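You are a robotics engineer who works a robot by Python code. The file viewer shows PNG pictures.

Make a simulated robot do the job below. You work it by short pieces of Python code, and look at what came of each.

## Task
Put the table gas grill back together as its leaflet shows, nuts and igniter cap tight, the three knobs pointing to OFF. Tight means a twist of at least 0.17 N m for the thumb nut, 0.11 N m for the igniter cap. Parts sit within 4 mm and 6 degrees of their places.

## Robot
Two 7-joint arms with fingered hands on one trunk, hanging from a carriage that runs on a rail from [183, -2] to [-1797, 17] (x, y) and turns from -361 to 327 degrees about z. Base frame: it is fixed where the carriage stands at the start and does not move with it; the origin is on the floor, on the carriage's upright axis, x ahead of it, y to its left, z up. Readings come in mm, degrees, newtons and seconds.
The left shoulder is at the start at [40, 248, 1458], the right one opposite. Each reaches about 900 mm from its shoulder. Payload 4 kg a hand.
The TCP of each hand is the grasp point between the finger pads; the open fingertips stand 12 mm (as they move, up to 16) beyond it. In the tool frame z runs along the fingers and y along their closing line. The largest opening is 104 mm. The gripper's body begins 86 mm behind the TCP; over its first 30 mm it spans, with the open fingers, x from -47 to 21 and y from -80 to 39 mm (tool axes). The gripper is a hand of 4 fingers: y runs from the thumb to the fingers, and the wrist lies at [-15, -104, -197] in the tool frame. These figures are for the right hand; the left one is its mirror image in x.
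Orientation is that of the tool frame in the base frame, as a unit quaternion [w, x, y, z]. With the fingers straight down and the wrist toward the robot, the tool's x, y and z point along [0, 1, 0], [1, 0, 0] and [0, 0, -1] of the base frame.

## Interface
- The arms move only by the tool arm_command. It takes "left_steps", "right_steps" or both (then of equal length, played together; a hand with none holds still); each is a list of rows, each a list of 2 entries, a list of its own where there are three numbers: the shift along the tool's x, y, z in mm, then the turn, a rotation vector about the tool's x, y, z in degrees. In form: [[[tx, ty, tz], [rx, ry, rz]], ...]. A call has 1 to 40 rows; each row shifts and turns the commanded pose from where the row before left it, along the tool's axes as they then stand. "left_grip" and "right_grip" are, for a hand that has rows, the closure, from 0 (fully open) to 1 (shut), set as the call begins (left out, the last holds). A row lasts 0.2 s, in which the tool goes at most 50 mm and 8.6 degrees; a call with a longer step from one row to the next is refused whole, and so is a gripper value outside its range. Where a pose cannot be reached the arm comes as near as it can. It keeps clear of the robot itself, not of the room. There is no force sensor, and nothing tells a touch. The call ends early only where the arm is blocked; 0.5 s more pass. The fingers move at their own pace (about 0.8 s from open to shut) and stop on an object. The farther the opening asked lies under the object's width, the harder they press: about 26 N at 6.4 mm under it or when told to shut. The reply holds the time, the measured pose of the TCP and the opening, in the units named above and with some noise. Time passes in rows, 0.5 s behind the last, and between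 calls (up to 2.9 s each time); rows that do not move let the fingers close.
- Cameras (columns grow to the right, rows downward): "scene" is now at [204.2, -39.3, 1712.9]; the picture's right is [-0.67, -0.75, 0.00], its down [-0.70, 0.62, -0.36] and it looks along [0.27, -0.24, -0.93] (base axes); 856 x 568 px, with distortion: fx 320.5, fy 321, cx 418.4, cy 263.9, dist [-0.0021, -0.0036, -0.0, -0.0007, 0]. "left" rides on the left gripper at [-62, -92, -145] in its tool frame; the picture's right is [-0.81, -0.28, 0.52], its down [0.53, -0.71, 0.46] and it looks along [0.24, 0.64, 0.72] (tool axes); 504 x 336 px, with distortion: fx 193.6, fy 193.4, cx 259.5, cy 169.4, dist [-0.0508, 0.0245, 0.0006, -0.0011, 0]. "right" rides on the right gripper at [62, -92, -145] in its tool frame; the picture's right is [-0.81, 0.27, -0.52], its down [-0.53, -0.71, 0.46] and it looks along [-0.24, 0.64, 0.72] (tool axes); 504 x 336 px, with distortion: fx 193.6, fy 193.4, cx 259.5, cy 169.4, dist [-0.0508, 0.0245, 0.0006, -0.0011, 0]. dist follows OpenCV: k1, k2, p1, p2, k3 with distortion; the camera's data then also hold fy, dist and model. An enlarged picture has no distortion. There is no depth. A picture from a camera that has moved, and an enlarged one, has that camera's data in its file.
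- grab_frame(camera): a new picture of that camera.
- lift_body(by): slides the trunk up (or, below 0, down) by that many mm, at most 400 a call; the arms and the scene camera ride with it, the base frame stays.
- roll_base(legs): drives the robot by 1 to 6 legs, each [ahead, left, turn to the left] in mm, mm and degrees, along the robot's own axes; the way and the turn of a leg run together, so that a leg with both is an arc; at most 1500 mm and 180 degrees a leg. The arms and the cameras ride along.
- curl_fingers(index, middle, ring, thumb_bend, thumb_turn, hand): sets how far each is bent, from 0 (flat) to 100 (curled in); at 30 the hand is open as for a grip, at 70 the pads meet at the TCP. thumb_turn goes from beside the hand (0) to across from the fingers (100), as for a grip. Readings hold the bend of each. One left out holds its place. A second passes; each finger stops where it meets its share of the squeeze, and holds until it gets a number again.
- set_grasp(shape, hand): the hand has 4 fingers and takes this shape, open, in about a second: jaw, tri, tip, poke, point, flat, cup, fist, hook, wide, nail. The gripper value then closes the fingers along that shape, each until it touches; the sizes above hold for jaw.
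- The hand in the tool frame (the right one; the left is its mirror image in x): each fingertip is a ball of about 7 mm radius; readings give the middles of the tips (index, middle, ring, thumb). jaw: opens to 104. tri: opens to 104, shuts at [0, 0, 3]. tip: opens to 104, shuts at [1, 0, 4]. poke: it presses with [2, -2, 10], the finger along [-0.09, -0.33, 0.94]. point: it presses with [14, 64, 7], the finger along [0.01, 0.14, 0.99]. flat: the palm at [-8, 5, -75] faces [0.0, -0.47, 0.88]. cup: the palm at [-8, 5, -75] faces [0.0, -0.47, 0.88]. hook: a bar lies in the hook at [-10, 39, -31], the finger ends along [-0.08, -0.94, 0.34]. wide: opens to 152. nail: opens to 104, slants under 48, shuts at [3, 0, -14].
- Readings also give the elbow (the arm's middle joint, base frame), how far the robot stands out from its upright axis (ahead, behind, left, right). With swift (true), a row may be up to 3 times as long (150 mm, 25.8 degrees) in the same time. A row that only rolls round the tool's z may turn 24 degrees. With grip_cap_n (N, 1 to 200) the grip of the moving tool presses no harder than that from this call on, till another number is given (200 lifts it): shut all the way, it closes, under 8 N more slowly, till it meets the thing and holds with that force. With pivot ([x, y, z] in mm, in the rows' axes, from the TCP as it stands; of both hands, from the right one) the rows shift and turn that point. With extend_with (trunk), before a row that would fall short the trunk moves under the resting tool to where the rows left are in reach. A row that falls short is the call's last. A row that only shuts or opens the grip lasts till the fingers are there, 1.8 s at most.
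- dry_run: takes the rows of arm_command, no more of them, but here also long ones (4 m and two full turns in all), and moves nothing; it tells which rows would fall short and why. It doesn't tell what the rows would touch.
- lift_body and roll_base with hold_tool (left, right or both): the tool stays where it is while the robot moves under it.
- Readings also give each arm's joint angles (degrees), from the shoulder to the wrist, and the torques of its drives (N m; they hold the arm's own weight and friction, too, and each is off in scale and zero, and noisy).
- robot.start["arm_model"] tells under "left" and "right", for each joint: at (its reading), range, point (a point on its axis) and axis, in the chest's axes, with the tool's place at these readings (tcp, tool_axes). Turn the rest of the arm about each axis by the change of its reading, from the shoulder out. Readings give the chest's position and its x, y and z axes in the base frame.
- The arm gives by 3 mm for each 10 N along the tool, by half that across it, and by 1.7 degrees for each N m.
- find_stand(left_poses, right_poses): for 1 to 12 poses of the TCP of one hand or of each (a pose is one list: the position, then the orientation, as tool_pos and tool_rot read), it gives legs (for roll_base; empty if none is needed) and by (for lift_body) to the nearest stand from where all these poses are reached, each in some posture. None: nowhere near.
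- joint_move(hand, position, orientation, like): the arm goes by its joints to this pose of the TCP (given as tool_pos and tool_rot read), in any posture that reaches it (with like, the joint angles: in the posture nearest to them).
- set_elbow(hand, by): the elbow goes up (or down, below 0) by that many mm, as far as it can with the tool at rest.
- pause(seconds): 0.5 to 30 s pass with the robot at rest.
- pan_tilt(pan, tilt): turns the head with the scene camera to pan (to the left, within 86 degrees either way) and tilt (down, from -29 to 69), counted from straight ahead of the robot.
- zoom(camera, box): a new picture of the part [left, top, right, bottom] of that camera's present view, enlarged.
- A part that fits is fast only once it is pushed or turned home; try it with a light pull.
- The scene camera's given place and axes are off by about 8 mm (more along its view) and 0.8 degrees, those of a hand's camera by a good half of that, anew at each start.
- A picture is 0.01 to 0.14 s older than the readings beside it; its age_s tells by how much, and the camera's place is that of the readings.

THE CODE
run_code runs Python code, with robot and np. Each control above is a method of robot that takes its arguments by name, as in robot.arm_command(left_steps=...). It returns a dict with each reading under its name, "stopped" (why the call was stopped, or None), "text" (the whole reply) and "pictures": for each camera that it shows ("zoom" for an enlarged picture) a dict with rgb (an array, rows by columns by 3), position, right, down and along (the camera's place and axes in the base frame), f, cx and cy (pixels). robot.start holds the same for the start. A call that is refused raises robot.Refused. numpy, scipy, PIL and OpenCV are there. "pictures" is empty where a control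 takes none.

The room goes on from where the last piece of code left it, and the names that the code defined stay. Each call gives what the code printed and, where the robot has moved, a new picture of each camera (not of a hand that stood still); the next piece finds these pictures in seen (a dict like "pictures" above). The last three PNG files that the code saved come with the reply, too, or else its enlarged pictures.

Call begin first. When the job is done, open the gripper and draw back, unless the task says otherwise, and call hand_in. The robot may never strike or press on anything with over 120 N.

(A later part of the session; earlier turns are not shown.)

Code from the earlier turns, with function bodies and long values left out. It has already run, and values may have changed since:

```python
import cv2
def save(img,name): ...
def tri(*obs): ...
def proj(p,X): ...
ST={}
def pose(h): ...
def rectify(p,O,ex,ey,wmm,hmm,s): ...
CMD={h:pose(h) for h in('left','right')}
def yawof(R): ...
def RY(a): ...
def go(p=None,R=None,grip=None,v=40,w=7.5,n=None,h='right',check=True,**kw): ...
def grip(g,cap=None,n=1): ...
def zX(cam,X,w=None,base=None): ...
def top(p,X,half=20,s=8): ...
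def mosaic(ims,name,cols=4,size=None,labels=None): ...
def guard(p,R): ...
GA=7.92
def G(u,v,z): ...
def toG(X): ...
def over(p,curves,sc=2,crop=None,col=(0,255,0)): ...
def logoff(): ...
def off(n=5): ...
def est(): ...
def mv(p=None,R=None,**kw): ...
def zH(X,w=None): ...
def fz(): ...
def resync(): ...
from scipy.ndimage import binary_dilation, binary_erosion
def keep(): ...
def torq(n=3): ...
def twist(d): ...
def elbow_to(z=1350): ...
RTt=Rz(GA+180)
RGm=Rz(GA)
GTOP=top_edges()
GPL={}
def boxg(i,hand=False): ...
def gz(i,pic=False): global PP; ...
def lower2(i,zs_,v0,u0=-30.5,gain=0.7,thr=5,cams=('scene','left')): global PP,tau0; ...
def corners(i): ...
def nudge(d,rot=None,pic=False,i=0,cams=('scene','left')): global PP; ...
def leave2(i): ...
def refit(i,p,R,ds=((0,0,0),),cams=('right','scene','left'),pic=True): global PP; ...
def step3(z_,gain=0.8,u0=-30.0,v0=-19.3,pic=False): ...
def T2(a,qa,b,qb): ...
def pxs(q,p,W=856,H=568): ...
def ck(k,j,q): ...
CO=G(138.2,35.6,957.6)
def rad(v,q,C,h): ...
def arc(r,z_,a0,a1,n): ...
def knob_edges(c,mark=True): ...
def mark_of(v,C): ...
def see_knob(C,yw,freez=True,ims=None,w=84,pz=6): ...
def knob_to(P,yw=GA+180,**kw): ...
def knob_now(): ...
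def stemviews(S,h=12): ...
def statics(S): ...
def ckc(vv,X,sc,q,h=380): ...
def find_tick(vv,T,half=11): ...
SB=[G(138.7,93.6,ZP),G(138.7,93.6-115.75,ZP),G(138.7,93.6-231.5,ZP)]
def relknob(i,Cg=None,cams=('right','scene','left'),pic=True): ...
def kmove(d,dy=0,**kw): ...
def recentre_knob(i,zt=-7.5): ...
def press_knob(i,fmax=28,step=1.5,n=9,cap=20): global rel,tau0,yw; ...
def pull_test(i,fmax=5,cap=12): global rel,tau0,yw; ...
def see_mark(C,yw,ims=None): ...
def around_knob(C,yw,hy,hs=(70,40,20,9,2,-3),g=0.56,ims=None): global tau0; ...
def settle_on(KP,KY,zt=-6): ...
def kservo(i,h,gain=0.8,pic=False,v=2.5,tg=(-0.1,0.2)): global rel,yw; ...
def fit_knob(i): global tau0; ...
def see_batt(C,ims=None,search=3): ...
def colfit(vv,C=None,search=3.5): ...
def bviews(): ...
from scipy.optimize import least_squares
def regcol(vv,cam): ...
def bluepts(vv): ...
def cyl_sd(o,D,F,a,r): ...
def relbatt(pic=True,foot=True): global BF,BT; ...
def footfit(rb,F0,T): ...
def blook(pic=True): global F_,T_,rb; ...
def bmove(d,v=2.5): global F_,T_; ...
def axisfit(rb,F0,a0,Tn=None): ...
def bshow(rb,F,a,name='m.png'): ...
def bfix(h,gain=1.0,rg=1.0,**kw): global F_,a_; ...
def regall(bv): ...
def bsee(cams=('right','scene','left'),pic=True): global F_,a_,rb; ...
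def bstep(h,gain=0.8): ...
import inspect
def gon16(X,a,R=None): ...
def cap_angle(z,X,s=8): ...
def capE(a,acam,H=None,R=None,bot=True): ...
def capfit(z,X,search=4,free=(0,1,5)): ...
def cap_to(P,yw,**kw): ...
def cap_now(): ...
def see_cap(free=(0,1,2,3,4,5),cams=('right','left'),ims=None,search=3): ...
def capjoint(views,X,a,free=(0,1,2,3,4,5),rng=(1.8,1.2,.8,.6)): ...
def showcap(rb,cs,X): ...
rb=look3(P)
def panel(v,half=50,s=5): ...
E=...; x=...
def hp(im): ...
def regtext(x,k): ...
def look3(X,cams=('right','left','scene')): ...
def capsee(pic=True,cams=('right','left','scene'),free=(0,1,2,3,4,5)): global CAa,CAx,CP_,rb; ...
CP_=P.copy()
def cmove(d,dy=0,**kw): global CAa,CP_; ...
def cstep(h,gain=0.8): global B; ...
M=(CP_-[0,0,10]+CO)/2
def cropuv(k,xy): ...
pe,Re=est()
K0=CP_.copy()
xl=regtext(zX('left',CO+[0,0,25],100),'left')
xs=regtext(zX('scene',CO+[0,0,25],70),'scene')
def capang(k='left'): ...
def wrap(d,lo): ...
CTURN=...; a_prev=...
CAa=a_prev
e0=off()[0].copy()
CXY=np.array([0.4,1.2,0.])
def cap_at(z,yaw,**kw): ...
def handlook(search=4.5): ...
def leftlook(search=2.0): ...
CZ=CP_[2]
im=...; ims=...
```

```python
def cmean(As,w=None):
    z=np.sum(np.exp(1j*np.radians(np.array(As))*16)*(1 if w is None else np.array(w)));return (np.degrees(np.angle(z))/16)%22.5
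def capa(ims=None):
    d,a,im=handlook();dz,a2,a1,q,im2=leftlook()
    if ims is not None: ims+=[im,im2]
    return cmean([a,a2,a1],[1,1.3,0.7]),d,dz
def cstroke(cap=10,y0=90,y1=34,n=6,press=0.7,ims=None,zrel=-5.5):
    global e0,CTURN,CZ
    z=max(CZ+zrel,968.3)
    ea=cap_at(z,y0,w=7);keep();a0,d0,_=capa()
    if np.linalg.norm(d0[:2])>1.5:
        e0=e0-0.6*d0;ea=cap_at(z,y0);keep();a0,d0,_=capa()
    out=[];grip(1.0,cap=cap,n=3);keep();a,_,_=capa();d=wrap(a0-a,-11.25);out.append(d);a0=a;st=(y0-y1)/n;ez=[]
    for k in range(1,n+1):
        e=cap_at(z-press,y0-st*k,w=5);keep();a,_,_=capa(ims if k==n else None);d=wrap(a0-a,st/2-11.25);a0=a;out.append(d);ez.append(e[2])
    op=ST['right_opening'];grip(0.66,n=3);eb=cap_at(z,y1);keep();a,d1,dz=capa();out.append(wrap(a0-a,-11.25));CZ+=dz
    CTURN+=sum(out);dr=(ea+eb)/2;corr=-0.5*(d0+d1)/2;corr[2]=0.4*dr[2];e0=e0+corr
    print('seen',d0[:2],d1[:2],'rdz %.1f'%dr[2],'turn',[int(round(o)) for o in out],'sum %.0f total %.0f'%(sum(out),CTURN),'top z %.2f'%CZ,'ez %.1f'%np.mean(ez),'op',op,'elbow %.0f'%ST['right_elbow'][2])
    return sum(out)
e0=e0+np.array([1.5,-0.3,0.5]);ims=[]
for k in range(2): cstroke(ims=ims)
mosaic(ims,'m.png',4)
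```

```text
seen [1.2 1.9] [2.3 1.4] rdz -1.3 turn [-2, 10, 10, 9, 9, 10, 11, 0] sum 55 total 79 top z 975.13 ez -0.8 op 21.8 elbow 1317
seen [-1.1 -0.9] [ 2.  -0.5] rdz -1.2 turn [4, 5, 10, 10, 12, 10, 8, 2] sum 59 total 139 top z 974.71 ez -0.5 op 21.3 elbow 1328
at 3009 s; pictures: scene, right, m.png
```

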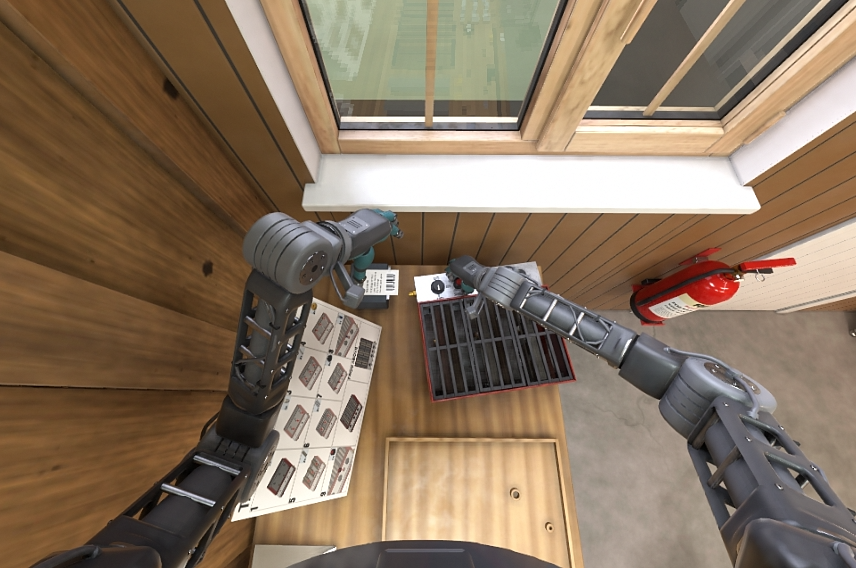

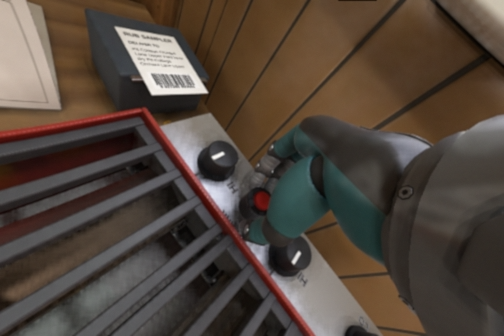

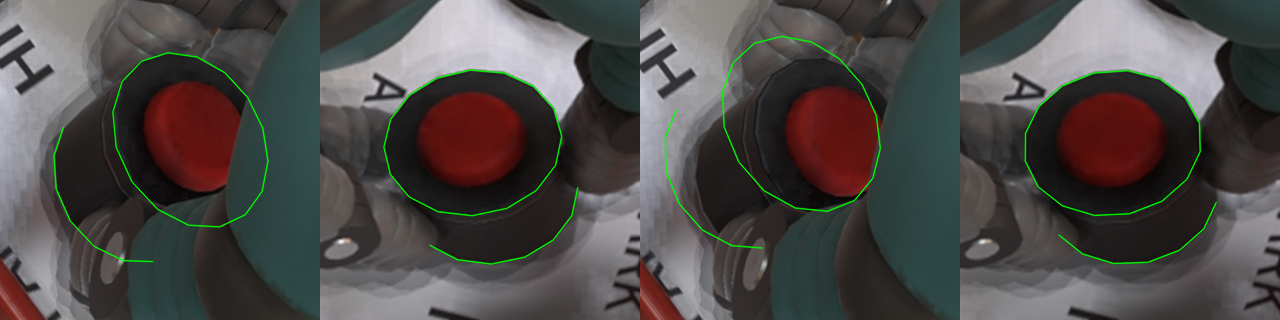

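```python
def redcentre(x,X,s=6):
    im=top(x,X+[0,0,1.3],18,s).astype(float);m=(im[...,0]>1.7*im[...,1])&(im[...,0]>1.7*im[...,2])&(im[...,0]>50)
    cs,_=cv2.findContours(m.astype(np.uint8),cv2.RETR_EXTERNAL,cv2.CHAIN_APPROX_NONE);c=max(cs,key=cv2.contourArea)[:,0].astype(float)
    teal=binary_dilation((im[...,1]>im[...,0]+8),iterations=6);c=c[~teal[c[:,1].astype(int),c[:,0].astype(int)]]
    r=least_squares(lambda y:np.linalg.norm(c-y,axis=1)/s-9.15,c.mean(0),loss='cauchy',f_scale=.4).x
    return np.array(X,float)+[18-r[1]/s,18-r[0]/s,0]
def handlook(search=0.8):
    X=np.array([CO[0],CO[1],CZ]);x=zH(X-[0,0,8],84);P,R_,a2,a,q,cs=capfit(x,redcentre(x,X),search)
    return P-X,a2,over(x,cs,1.0,(X-[0,0,8],160))
ims=[]
for k in range(4):
    t=cstroke(ims=ims)
    if t<40: break
mosaic(ims,'m.png',4)
```

```text
seen [-0.1 -0.5] [ 1.3 -0.4] rdz 0.3 turn [-2, 8, 8, 9, 9, 10, 10, 1] sum 53 total 192 top z 974.41 ez -0.4 op 20.6 elbow 1334
seen [1.2 1.3] [ 1.1 -1.4] rdz -0.9 turn [0, 8, 9, 11, 8, 10, 8, 0] sum 54 total 245 top z 974.19 ez -0.9 op 21.7 elbow 1344
seen [-0.2  0.3] [ 0.8 -0.3] rdz -0.6 turn [1, 8, 8, 10, 7, 10, 7, 0] sum 51 total 296 top z 973.98 ez -0.3 op 20.6 elbow 1348
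seen [-0.3 -0.1] [ 1.7 -0.1] rdz -0.9 turn [2, 7, 10, 10, 9, 10, 9, 0] sum 57 total 353 top z 973.53 ez 0.2 op 21.7 elbow 1344
at 3056 s; pictures: scene, m.png
```

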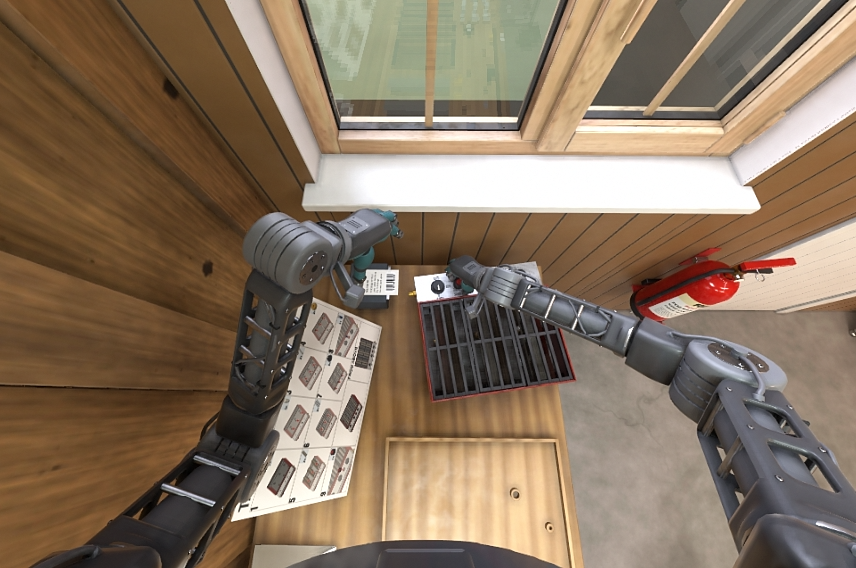

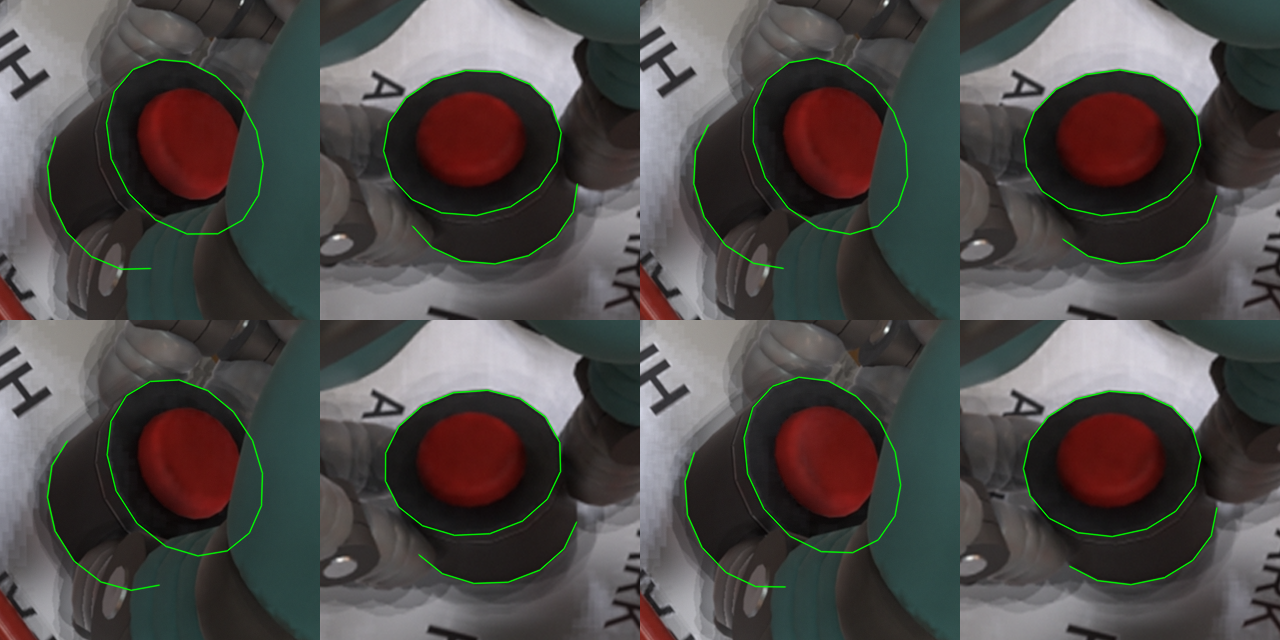

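```python
ims=[]
for k in range(6):
    t=cstroke(ims=ims)
    if t<40: break
mosaic(ims[-8:],'m.png',4)
```

```text
seen [-0.5 -0.6] [ 0.4 -0.5] rdz -0.4 turn [-1, 8, 8, 8, 8, 10, 9, -1] sum 49 total 402 top z 973.17 ez -0.3 op 22.9 elbow 1346
seen [-1.2  0.3] [ 0.4 -1.5] rdz -0.5 turn [1, 7, 9, 9, 7, 10, 9, 1] sum 54 total 456 top z 972.89 ez -0.1 op 22.2 elbow 1346
seen [-0.1  0.9] [ 0.3 -1.2] rdz -0.2 turn [-1, 7, 9, 9, 11, 8, 9, 1] sum 53 total 510 top z 972.60 ez -0.5 op 22.7 elbow 1346
seen [-0.6 -0.9] [ 0.7 -0.4] rdz -2.0 turn [0, 7, 11, 10, 9, 11, 6, 0] sum 53 total 562 top z 972.31 ez -0.4 op 21.3 elbow 1471
seen [-0.7  0.4] [ 0.6 -0.5] rdz -1.2 turn [0, 6, 10, 10, 9, 10, 10, 1] sum 55 total 618 top z 972.06 ez -1.1 op 18.0 elbow 1472
seen [-0.1 -0. ] [ 0.9 -1.5] rdz -1.1 turn [-2, 6, 11, 11, 10, 10, 9, 0] sum 55 total 673 top z 971.75 ez -0.2 op 18.9 elbow 1471
at 3123 s; pictures: scene, m.png
```

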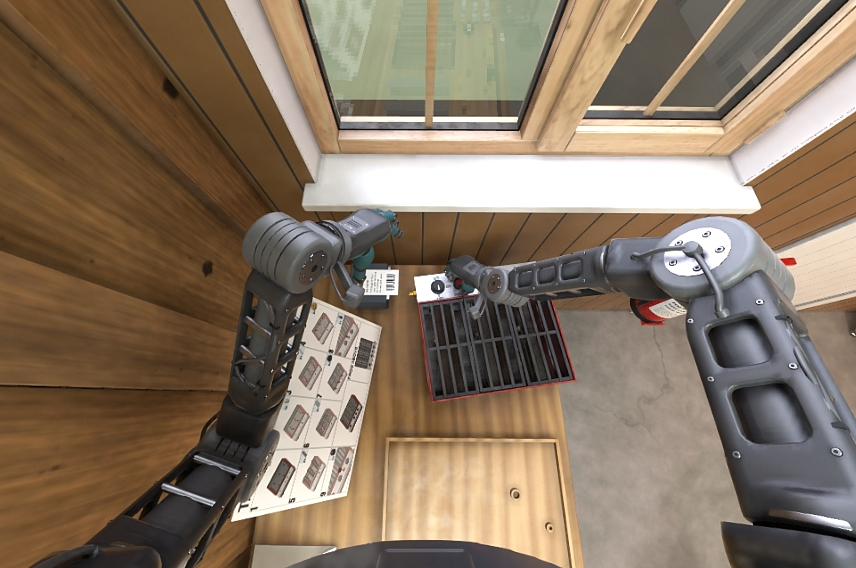

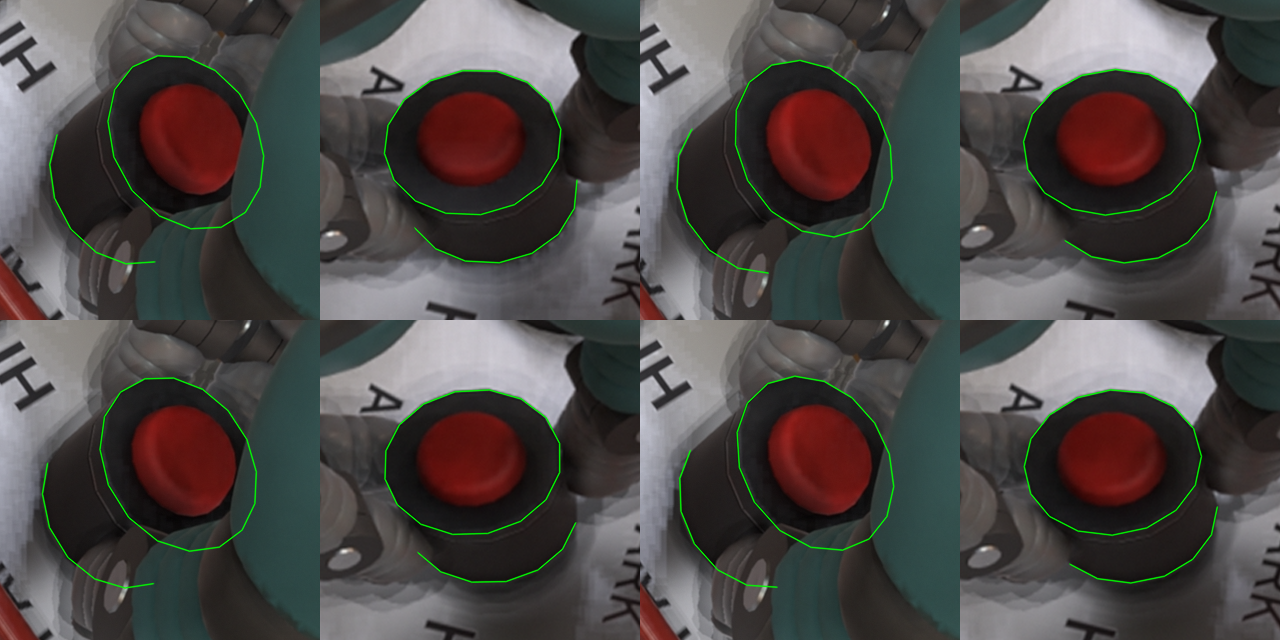

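```python
print(ST['right_elbow']);cap_at(985,34,v=6);cap_at(985,60,w=6);elbow_to(1350);print(cap_at(985,60));keep();print(handlook(1.0)[:2])
cap_at(985,90,w=6);ims=[]
for k in range(4):
    t=cstroke(ims=ims)
    if t<40: break
mosaic(ims[-8:],'m.png',4)
```

```text
[257.6, -331.0, 1470.7]
elbow [149.5, -404.9, 1353.5] None
[-2.4  1.6  0. ]
(array([1.5, 0.1, 0. ]), np.float64(14.983364163728524))
seen [-0.4 -0. ] [ 0.7 -1.7] rdz -0.8 turn [4, 4, 8, 13, 4, 5, 8, 0] sum 45 total 717 top z 971.63 ez -0.2 op 22.0 elbow 1312
seen [-0.6 -0.2] [-0.2 -2.4] rdz -0.8 turn [1, 0, 2, 6, 5, -1, 1, 0] sum 14 total 731 top z 971.59 ez -0.9 op 19.4 elbow 1321
at 3152 s; pictures: scene, m.png
```

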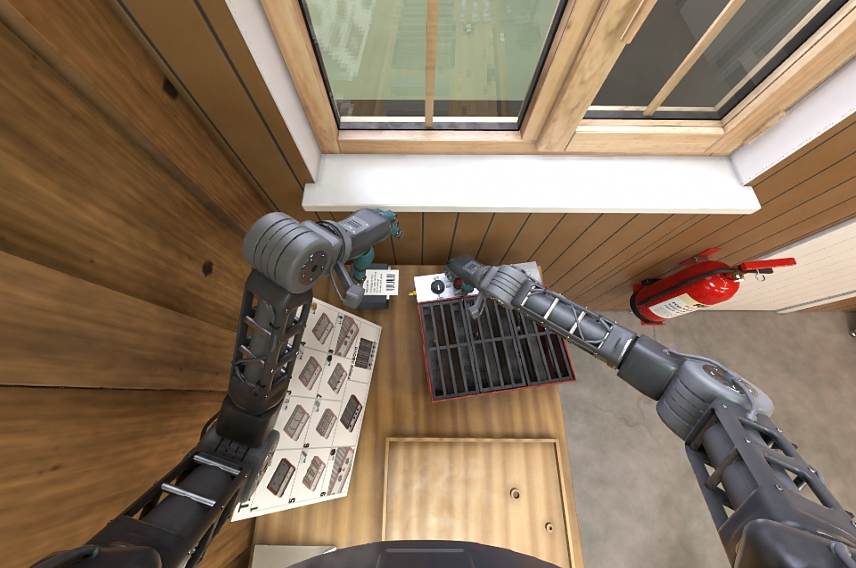

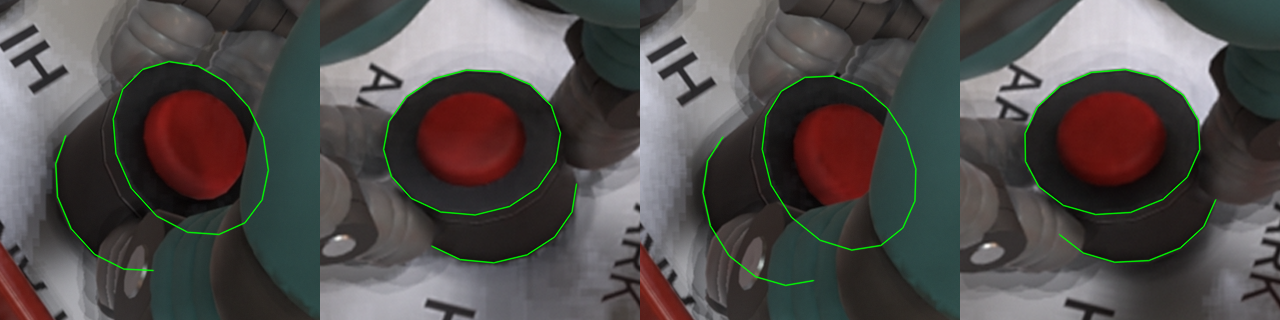

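```python
def cproof(cap,y0=84,lag=32,z=967.3,dz=0.5,ims=None,nav=6):
    global e0,CTURN,CZ
    cap_at(z+5,yawof(CMD['right'][1]));cap_at(z+5,y0+4,w=6);ea=cap_at(z,y0,v=3);keep();a0,d,_=capa()
    corr=-0.6*d;corr[2]=0.5*ea[2];e0=e0+corr;ea=cap_at(z,y0);keep();a0,d,_=capa()
    grip(1.0,cap=cap,n=4);op0=ST['right_opening'];keep();aa=[capa()[0]]
    for s in np.linspace(0,lag,4)[1:]:
        cap_at(z-dz,y0-s,w=4);keep();aa.append(capa()[0])
    T1=torq(nav);op=ST['right_opening'];ft=np.array(ST['right_fingertips'])[[0,1,3]];keep();capa(ims)
    grip(0.68,n=3);T0=torq(nav);W=twist(T1-T0);keep();cap_at(z+2,y0-lag);keep();a,d1,dzz=capa();CZ+=dzz
    seq=[a0]+aa+[a];st=[wrap(seq[k]-seq[k+1],-7) for k in range(len(seq)-1)];t=sum(st);CTURN+=t;Fx=-W[:3]@CMD['right'][1][:,0]
    print('seen',d[:2],'rdz %.1f'%ea[2],'op',op0,op,'dT567',np.round(T1-T0,2)[4:].tolist(),'F',W[:3],'Mraw %.2f Mcorr %.2f'%(-W[5],-W[5]-0.017*Fx),'steps',np.round(st).tolist(),'turned %.1f total %.0f'%(t,CTURN),'top %.2f'%CZ,ft.round().astype(int).tolist(),'elbow %.0f'%ST['right_elbow'][2])
    return t
ims=[];cproof(16,ims=ims);cproof(20,lag=36,dz=1,ims=ims);mosaic(ims,'m.png',4)
```

```text
seen [-0.5 -0.9] rdz -0.7 op 20.9 18.5 dT567 [0.01, -0.37, 0.15] F [ 0.7 -2.5 -1.3] Mraw 0.36 Mcorr 0.32 steps [0.0, 2.0, -0.0, 1.0, -0.0] turned 1.7 total 733 top 971.52 [[9, 13, 3], [-9, 15, 4], [-4, -20, 2]] elbow 1369
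seen [ 0.3 -0.2] rdz -0.5 op 19.2 17.5 dT567 [0.21, -0.38, 0.24] F [ 0.2 -2.9  1.2] Mraw 0.48 Mcorr 0.45 steps [2.0, 0.0, -1.0, 1.0, -1.0] turned 2.0 total 735 top 971.59 [[9, 13, 4], [-11, 16, 4], [-4, -19, 2]] elbow 1380
at 3184 s; pictures: scene, right, m.png
```

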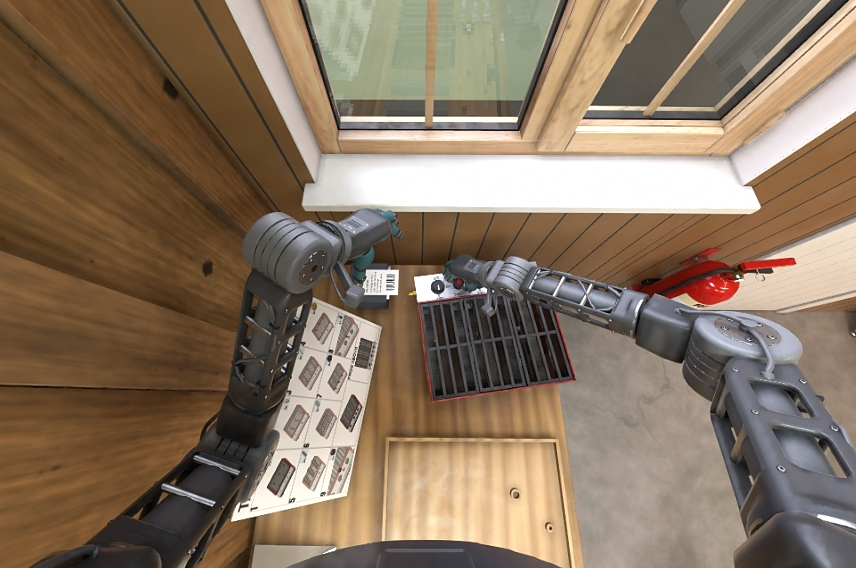

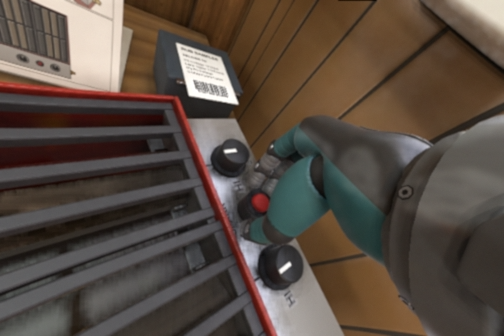

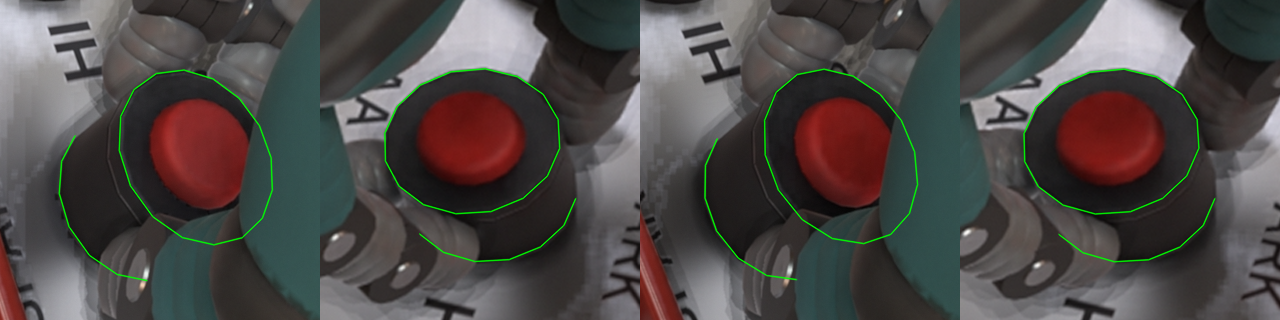

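```python
cap_at(985,48,v=4);cap_at(1040,60,v=12);resync();logoff();logoff()
CP_=np.array([CO[0],CO[1],CZ]);CAa=leftlook()[1]
B=capsee();B=capsee()
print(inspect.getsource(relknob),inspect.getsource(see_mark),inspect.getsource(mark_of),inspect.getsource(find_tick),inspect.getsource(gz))
```

```text
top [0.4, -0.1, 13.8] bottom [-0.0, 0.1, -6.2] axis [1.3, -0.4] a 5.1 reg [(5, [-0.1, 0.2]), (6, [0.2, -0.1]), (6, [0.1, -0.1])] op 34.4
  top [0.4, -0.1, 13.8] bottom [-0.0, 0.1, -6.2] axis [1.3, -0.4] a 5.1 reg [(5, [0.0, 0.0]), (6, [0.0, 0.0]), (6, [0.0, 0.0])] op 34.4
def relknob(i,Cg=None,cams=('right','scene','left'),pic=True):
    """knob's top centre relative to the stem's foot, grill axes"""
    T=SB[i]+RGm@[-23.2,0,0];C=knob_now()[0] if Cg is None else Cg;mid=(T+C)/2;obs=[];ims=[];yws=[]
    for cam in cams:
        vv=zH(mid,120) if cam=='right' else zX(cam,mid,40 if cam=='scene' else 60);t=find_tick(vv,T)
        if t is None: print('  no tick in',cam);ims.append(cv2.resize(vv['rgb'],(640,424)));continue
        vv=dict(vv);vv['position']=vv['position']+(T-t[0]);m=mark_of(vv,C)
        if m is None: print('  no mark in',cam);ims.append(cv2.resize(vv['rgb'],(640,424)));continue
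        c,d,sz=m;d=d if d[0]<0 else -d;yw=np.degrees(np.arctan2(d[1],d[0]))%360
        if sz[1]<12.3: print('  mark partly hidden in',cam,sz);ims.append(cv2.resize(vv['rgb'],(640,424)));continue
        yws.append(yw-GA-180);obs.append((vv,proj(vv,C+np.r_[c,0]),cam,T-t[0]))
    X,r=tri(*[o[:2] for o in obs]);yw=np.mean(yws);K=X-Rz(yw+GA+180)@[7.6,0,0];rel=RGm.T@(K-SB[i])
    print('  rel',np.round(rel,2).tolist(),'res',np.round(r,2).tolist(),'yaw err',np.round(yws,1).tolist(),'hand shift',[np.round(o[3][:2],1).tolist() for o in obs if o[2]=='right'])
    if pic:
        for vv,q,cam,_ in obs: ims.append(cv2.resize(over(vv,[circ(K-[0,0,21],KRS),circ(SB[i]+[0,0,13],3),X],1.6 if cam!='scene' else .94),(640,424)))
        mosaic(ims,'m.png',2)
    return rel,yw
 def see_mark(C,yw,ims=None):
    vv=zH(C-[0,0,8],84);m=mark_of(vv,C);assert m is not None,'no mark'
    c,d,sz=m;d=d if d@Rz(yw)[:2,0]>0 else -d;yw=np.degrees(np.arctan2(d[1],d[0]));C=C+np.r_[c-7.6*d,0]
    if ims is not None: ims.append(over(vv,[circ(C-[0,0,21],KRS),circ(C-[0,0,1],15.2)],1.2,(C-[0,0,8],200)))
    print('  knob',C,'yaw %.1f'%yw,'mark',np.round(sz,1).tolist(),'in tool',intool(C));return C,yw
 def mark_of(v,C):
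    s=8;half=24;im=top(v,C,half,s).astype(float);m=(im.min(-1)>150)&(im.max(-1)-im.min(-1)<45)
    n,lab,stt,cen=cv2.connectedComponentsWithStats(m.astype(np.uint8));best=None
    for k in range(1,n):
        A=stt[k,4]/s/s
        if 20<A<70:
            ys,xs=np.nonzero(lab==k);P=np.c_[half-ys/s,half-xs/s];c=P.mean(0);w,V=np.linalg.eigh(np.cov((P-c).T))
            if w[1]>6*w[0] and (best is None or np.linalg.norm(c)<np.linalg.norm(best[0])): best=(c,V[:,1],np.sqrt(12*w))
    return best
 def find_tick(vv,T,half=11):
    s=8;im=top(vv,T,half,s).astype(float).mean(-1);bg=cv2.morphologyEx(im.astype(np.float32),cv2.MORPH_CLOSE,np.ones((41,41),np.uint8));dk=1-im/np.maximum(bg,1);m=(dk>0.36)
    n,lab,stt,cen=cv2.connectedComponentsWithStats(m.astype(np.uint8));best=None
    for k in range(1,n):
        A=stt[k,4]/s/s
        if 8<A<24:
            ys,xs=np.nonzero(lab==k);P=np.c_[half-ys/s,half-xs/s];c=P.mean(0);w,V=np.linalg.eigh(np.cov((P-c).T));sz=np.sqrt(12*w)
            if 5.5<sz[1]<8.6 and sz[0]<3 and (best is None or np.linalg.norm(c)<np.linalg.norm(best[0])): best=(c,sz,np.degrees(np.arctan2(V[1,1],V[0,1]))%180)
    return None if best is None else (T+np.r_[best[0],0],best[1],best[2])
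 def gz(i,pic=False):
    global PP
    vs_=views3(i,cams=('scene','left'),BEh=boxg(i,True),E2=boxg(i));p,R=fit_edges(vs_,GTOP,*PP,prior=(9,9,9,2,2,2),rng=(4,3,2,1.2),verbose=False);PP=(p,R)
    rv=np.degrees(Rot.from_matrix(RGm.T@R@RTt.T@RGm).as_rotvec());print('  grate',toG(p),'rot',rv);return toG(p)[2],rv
at 3187 s; pictures: scene, right, m.png
```

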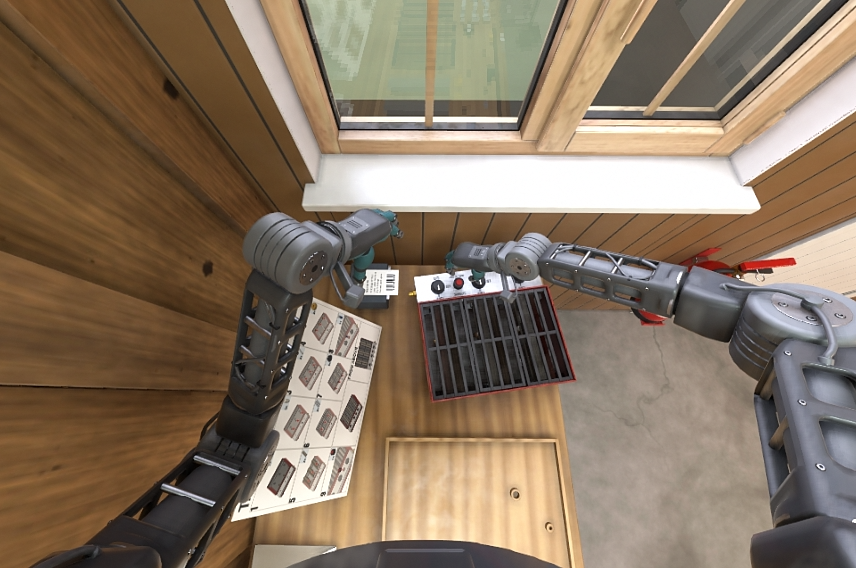

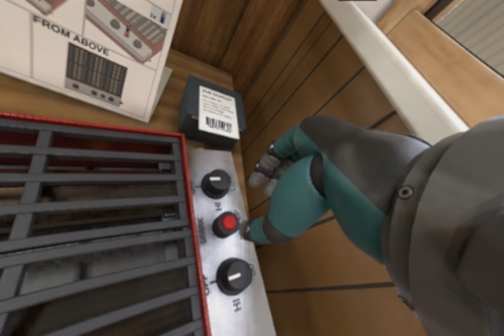

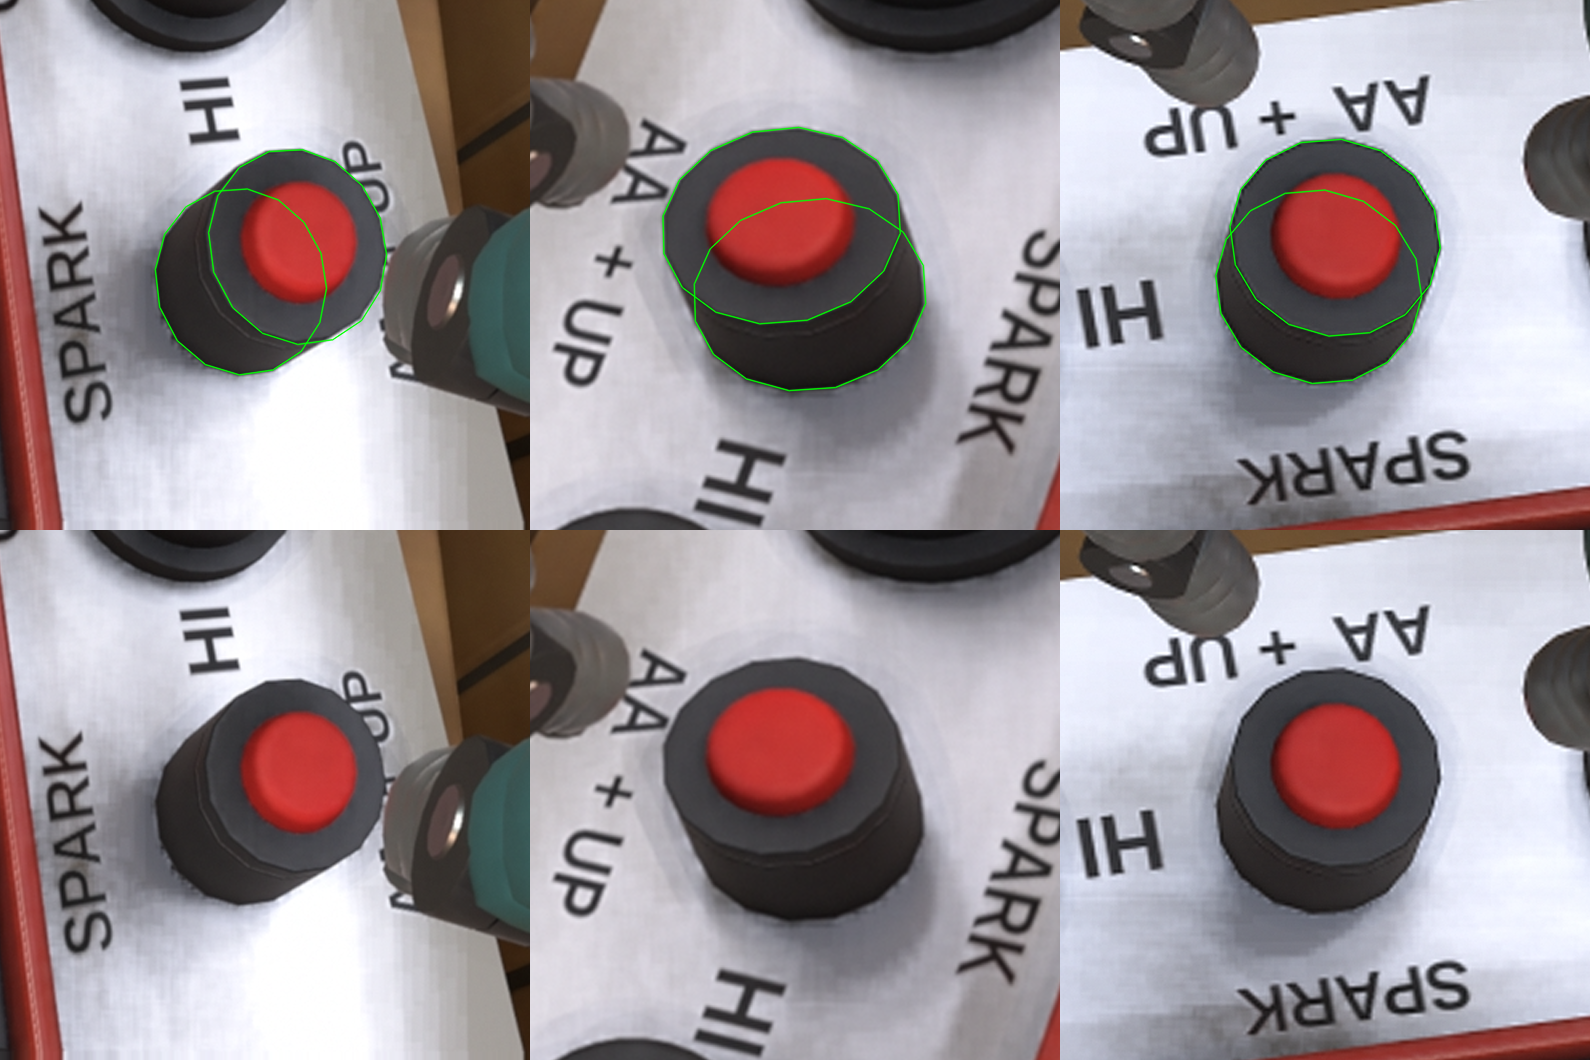

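```python
mv([380,-130,1090],RY(50),v=15);mv([200,-400,1130],RY(30),v=25);grip(0.0,n=4)
ims=[]
for i in range(3):
    try: relknob(i,SB[i]+[0,0,24.1],cams=('scene','left'),pic=False)
    except Exception as e: print(i,e)
    ims.append(top(zX('scene',SB[i]+[0,0,10],45),SB[i]+[0,0,24.1],45,5))
for i in range(3):
    PP=(GPL[i],RTt);gz(i)
mosaic(ims,'k.png',3)
save(zX('scene',G(20,-20,970),200)['rgb'],'g.png')
save(cv2.resize(zX('left',G(20,-20,970),260)['rgb'],None,fx=2,fy=2,interpolation=cv2.INTER_CUBIC),'l.png')
```

```text
no tick in scene
  rel [-54.93, 75.35, 237.81] res [0.0] yaw err [0.2] hand shift []
  no tick in scene
  rel [-219.35, 436.92, 784.03] res [0.0] yaw err [1.9] hand shift []
  no tick in scene
2 Singular matrix
  grate [-31.8  96.7 974.2] rot [-0.1 -0.3  0.5]
  grate [-28.1 -19.6 975.4] rot [ 0.   0.6 -0.9]
  grate [ -30.9 -134.6  977.3] rot [0.4 0.1 0.6]
at 3221 s; pictures: scene, right, k.png, g.png, l.png
```

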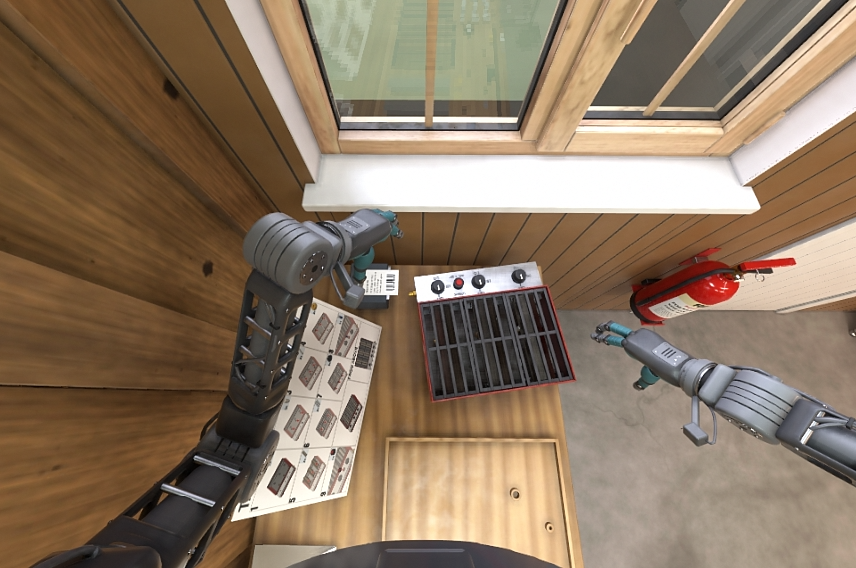

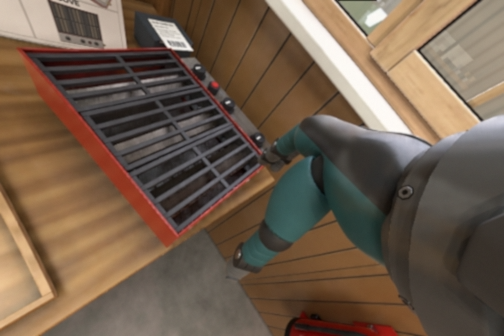

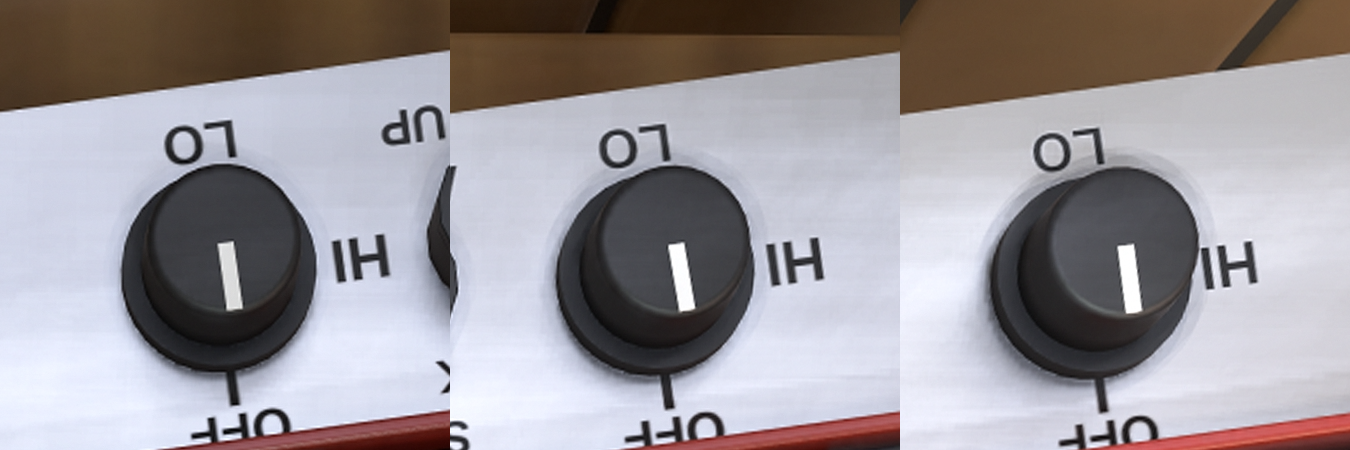

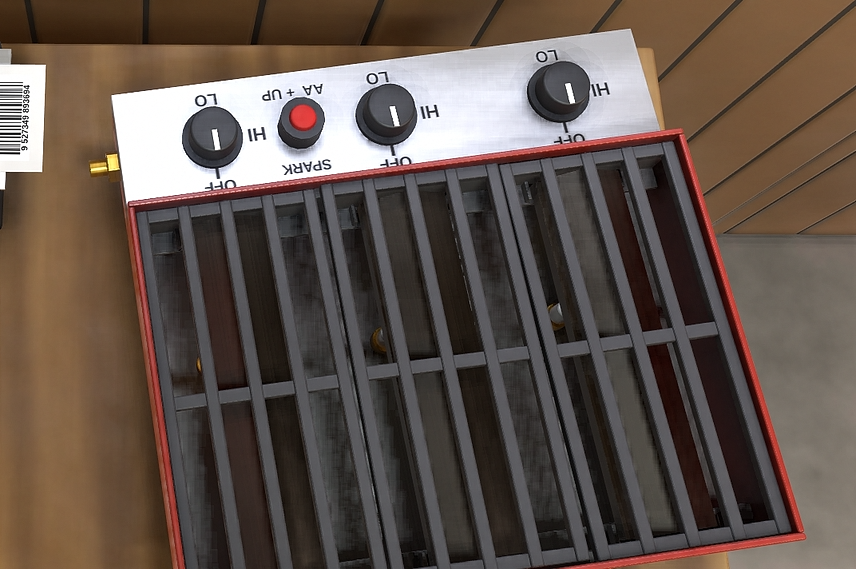

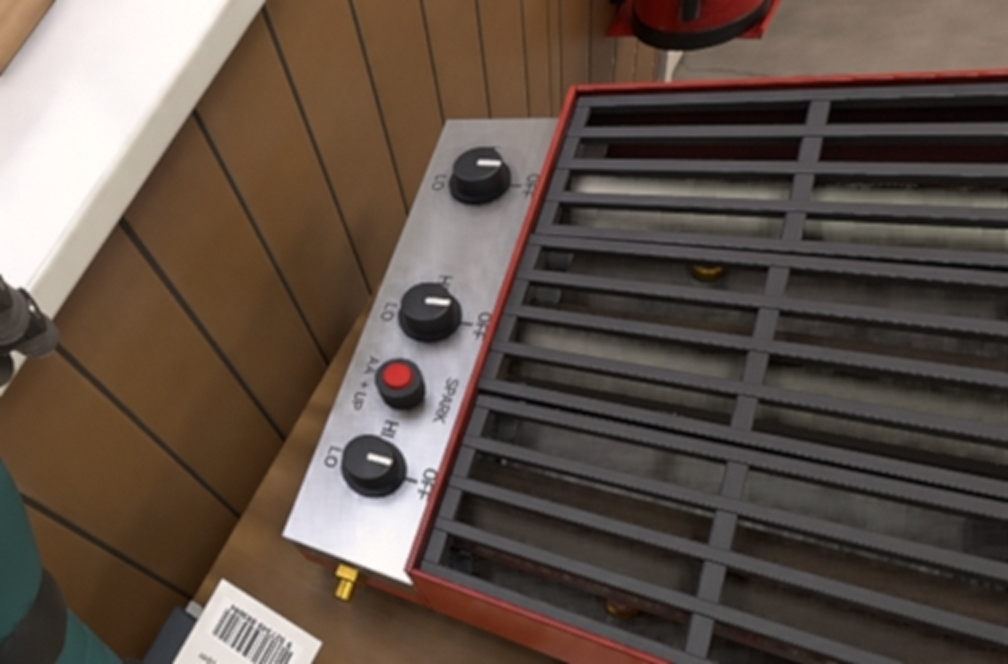

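```python
for i in range(3):
    vv=zX('scene',SB[i]+[0,0,10],45);c,d,sz=mark_of(vv,SB[i]+[0,0,24.1]);d=d if d[0]<0 else -d
    print(i,'mark error %.1f'%(np.degrees(np.arctan2(d[1],d[0]))%360-180-GA),sz)
print([toG(p) for p in GPL]);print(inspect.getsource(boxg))
E=np.array([[toG(a),toG(b)] for a,b in boxg(1)]) if np.abs(np.array(boxg(1))[...,2]).max()>500 else np.array(boxg(1))
print(E.reshape(-1,3).min(0),E.reshape(-1,3).max(0));print(np.array(GTOP).reshape(-1,3).min(0),np.array(GTOP).reshape(-1,3).max(0))
x=zX('scene',G(-30,-20,977),190)
im=rectify(x,G(120,180,977.5),RGm@np.array([0,-1.,0]),RGm@np.array([-1.,0,0]),400,300,4)
im=np.ascontiguousarray((255*(im/255.)**0.6).astype(np.uint8))
for v in (93.6,-22.2,-137.9):
    cv2.line(im,(int((180-v)*4),40),(int((180-v)*4),110),(0,255,0),1);cv2.line(im,(int((180-v)*4),1090),(int((180-v)*4),1160),(0,255,0),1)
save(im,'r.png')
```

```text
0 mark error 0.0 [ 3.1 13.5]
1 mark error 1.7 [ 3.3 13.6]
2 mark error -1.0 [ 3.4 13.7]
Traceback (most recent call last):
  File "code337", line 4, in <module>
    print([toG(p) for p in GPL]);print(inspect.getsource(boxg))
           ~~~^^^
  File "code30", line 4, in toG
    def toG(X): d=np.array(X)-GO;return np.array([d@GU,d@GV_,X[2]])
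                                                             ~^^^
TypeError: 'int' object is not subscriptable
at 3226 s; pictures: 11460_zoom.png, 11462_zoom.png, 11464_zoom.png
```

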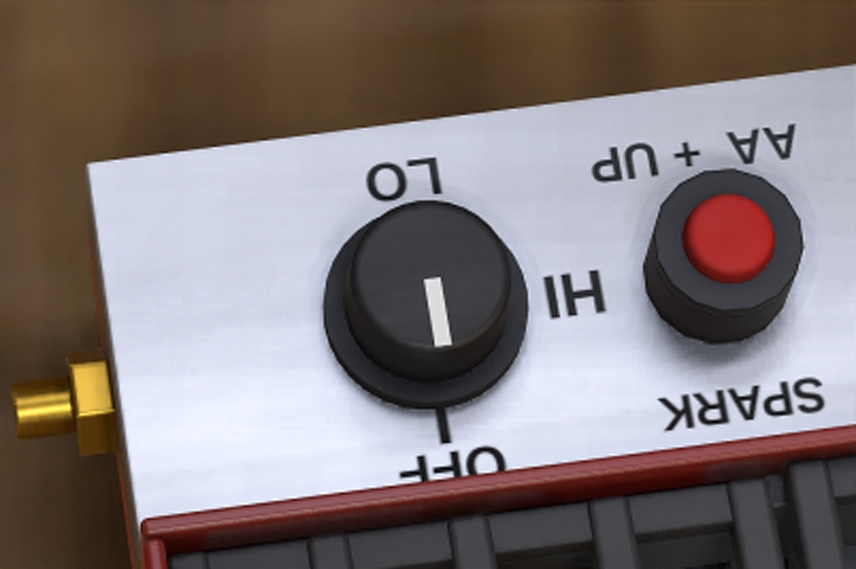

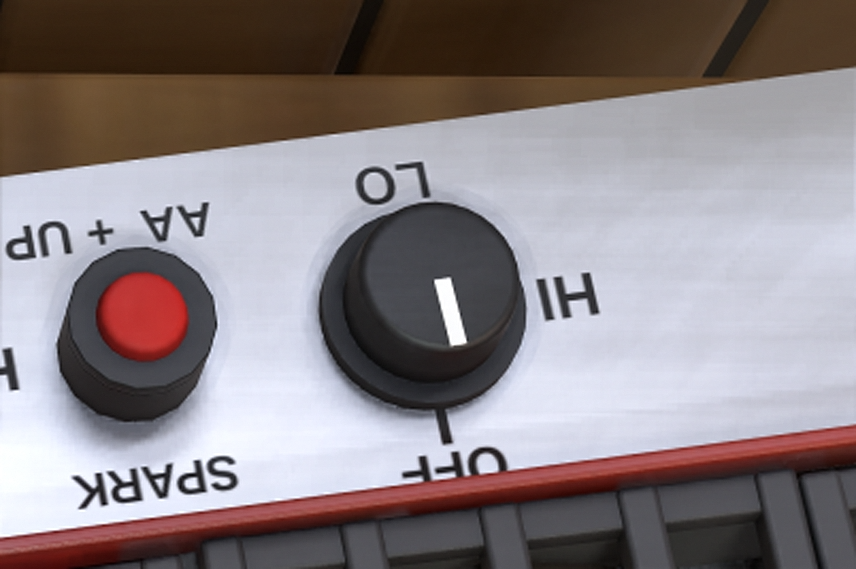

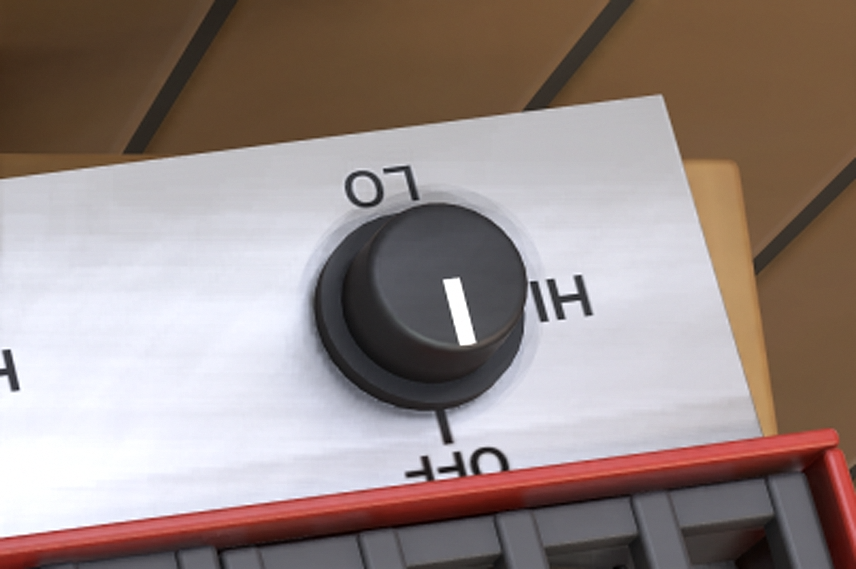

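```python
print({i:toG(GPL[i]) for i in GPL})
print(np.array(GTOP).reshape(-1,3).min(0),np.array(GTOP).reshape(-1,3).max(0))
x=zX('scene',G(-30,-20,977),215)
im=rectify(x,G(120,180,977.5),RGm@np.array([0,-1.,0]),RGm@np.array([-1.,0,0]),400,300,4)
im=np.ascontiguousarray((255*(im/255.)**0.6).astype(np.uint8))
save(im,'r.png')
```

```text
{2: array([ -30.6, -135.3,  975.7]), 0: array([-30. ,  96.7, 975. ]), 1: array([-29.7, -19.3, 975.8])}
[-118.1  -56.4   -0.6] [118.1  56.4  -0.2]
at 3229 s; pictures: r.png
```

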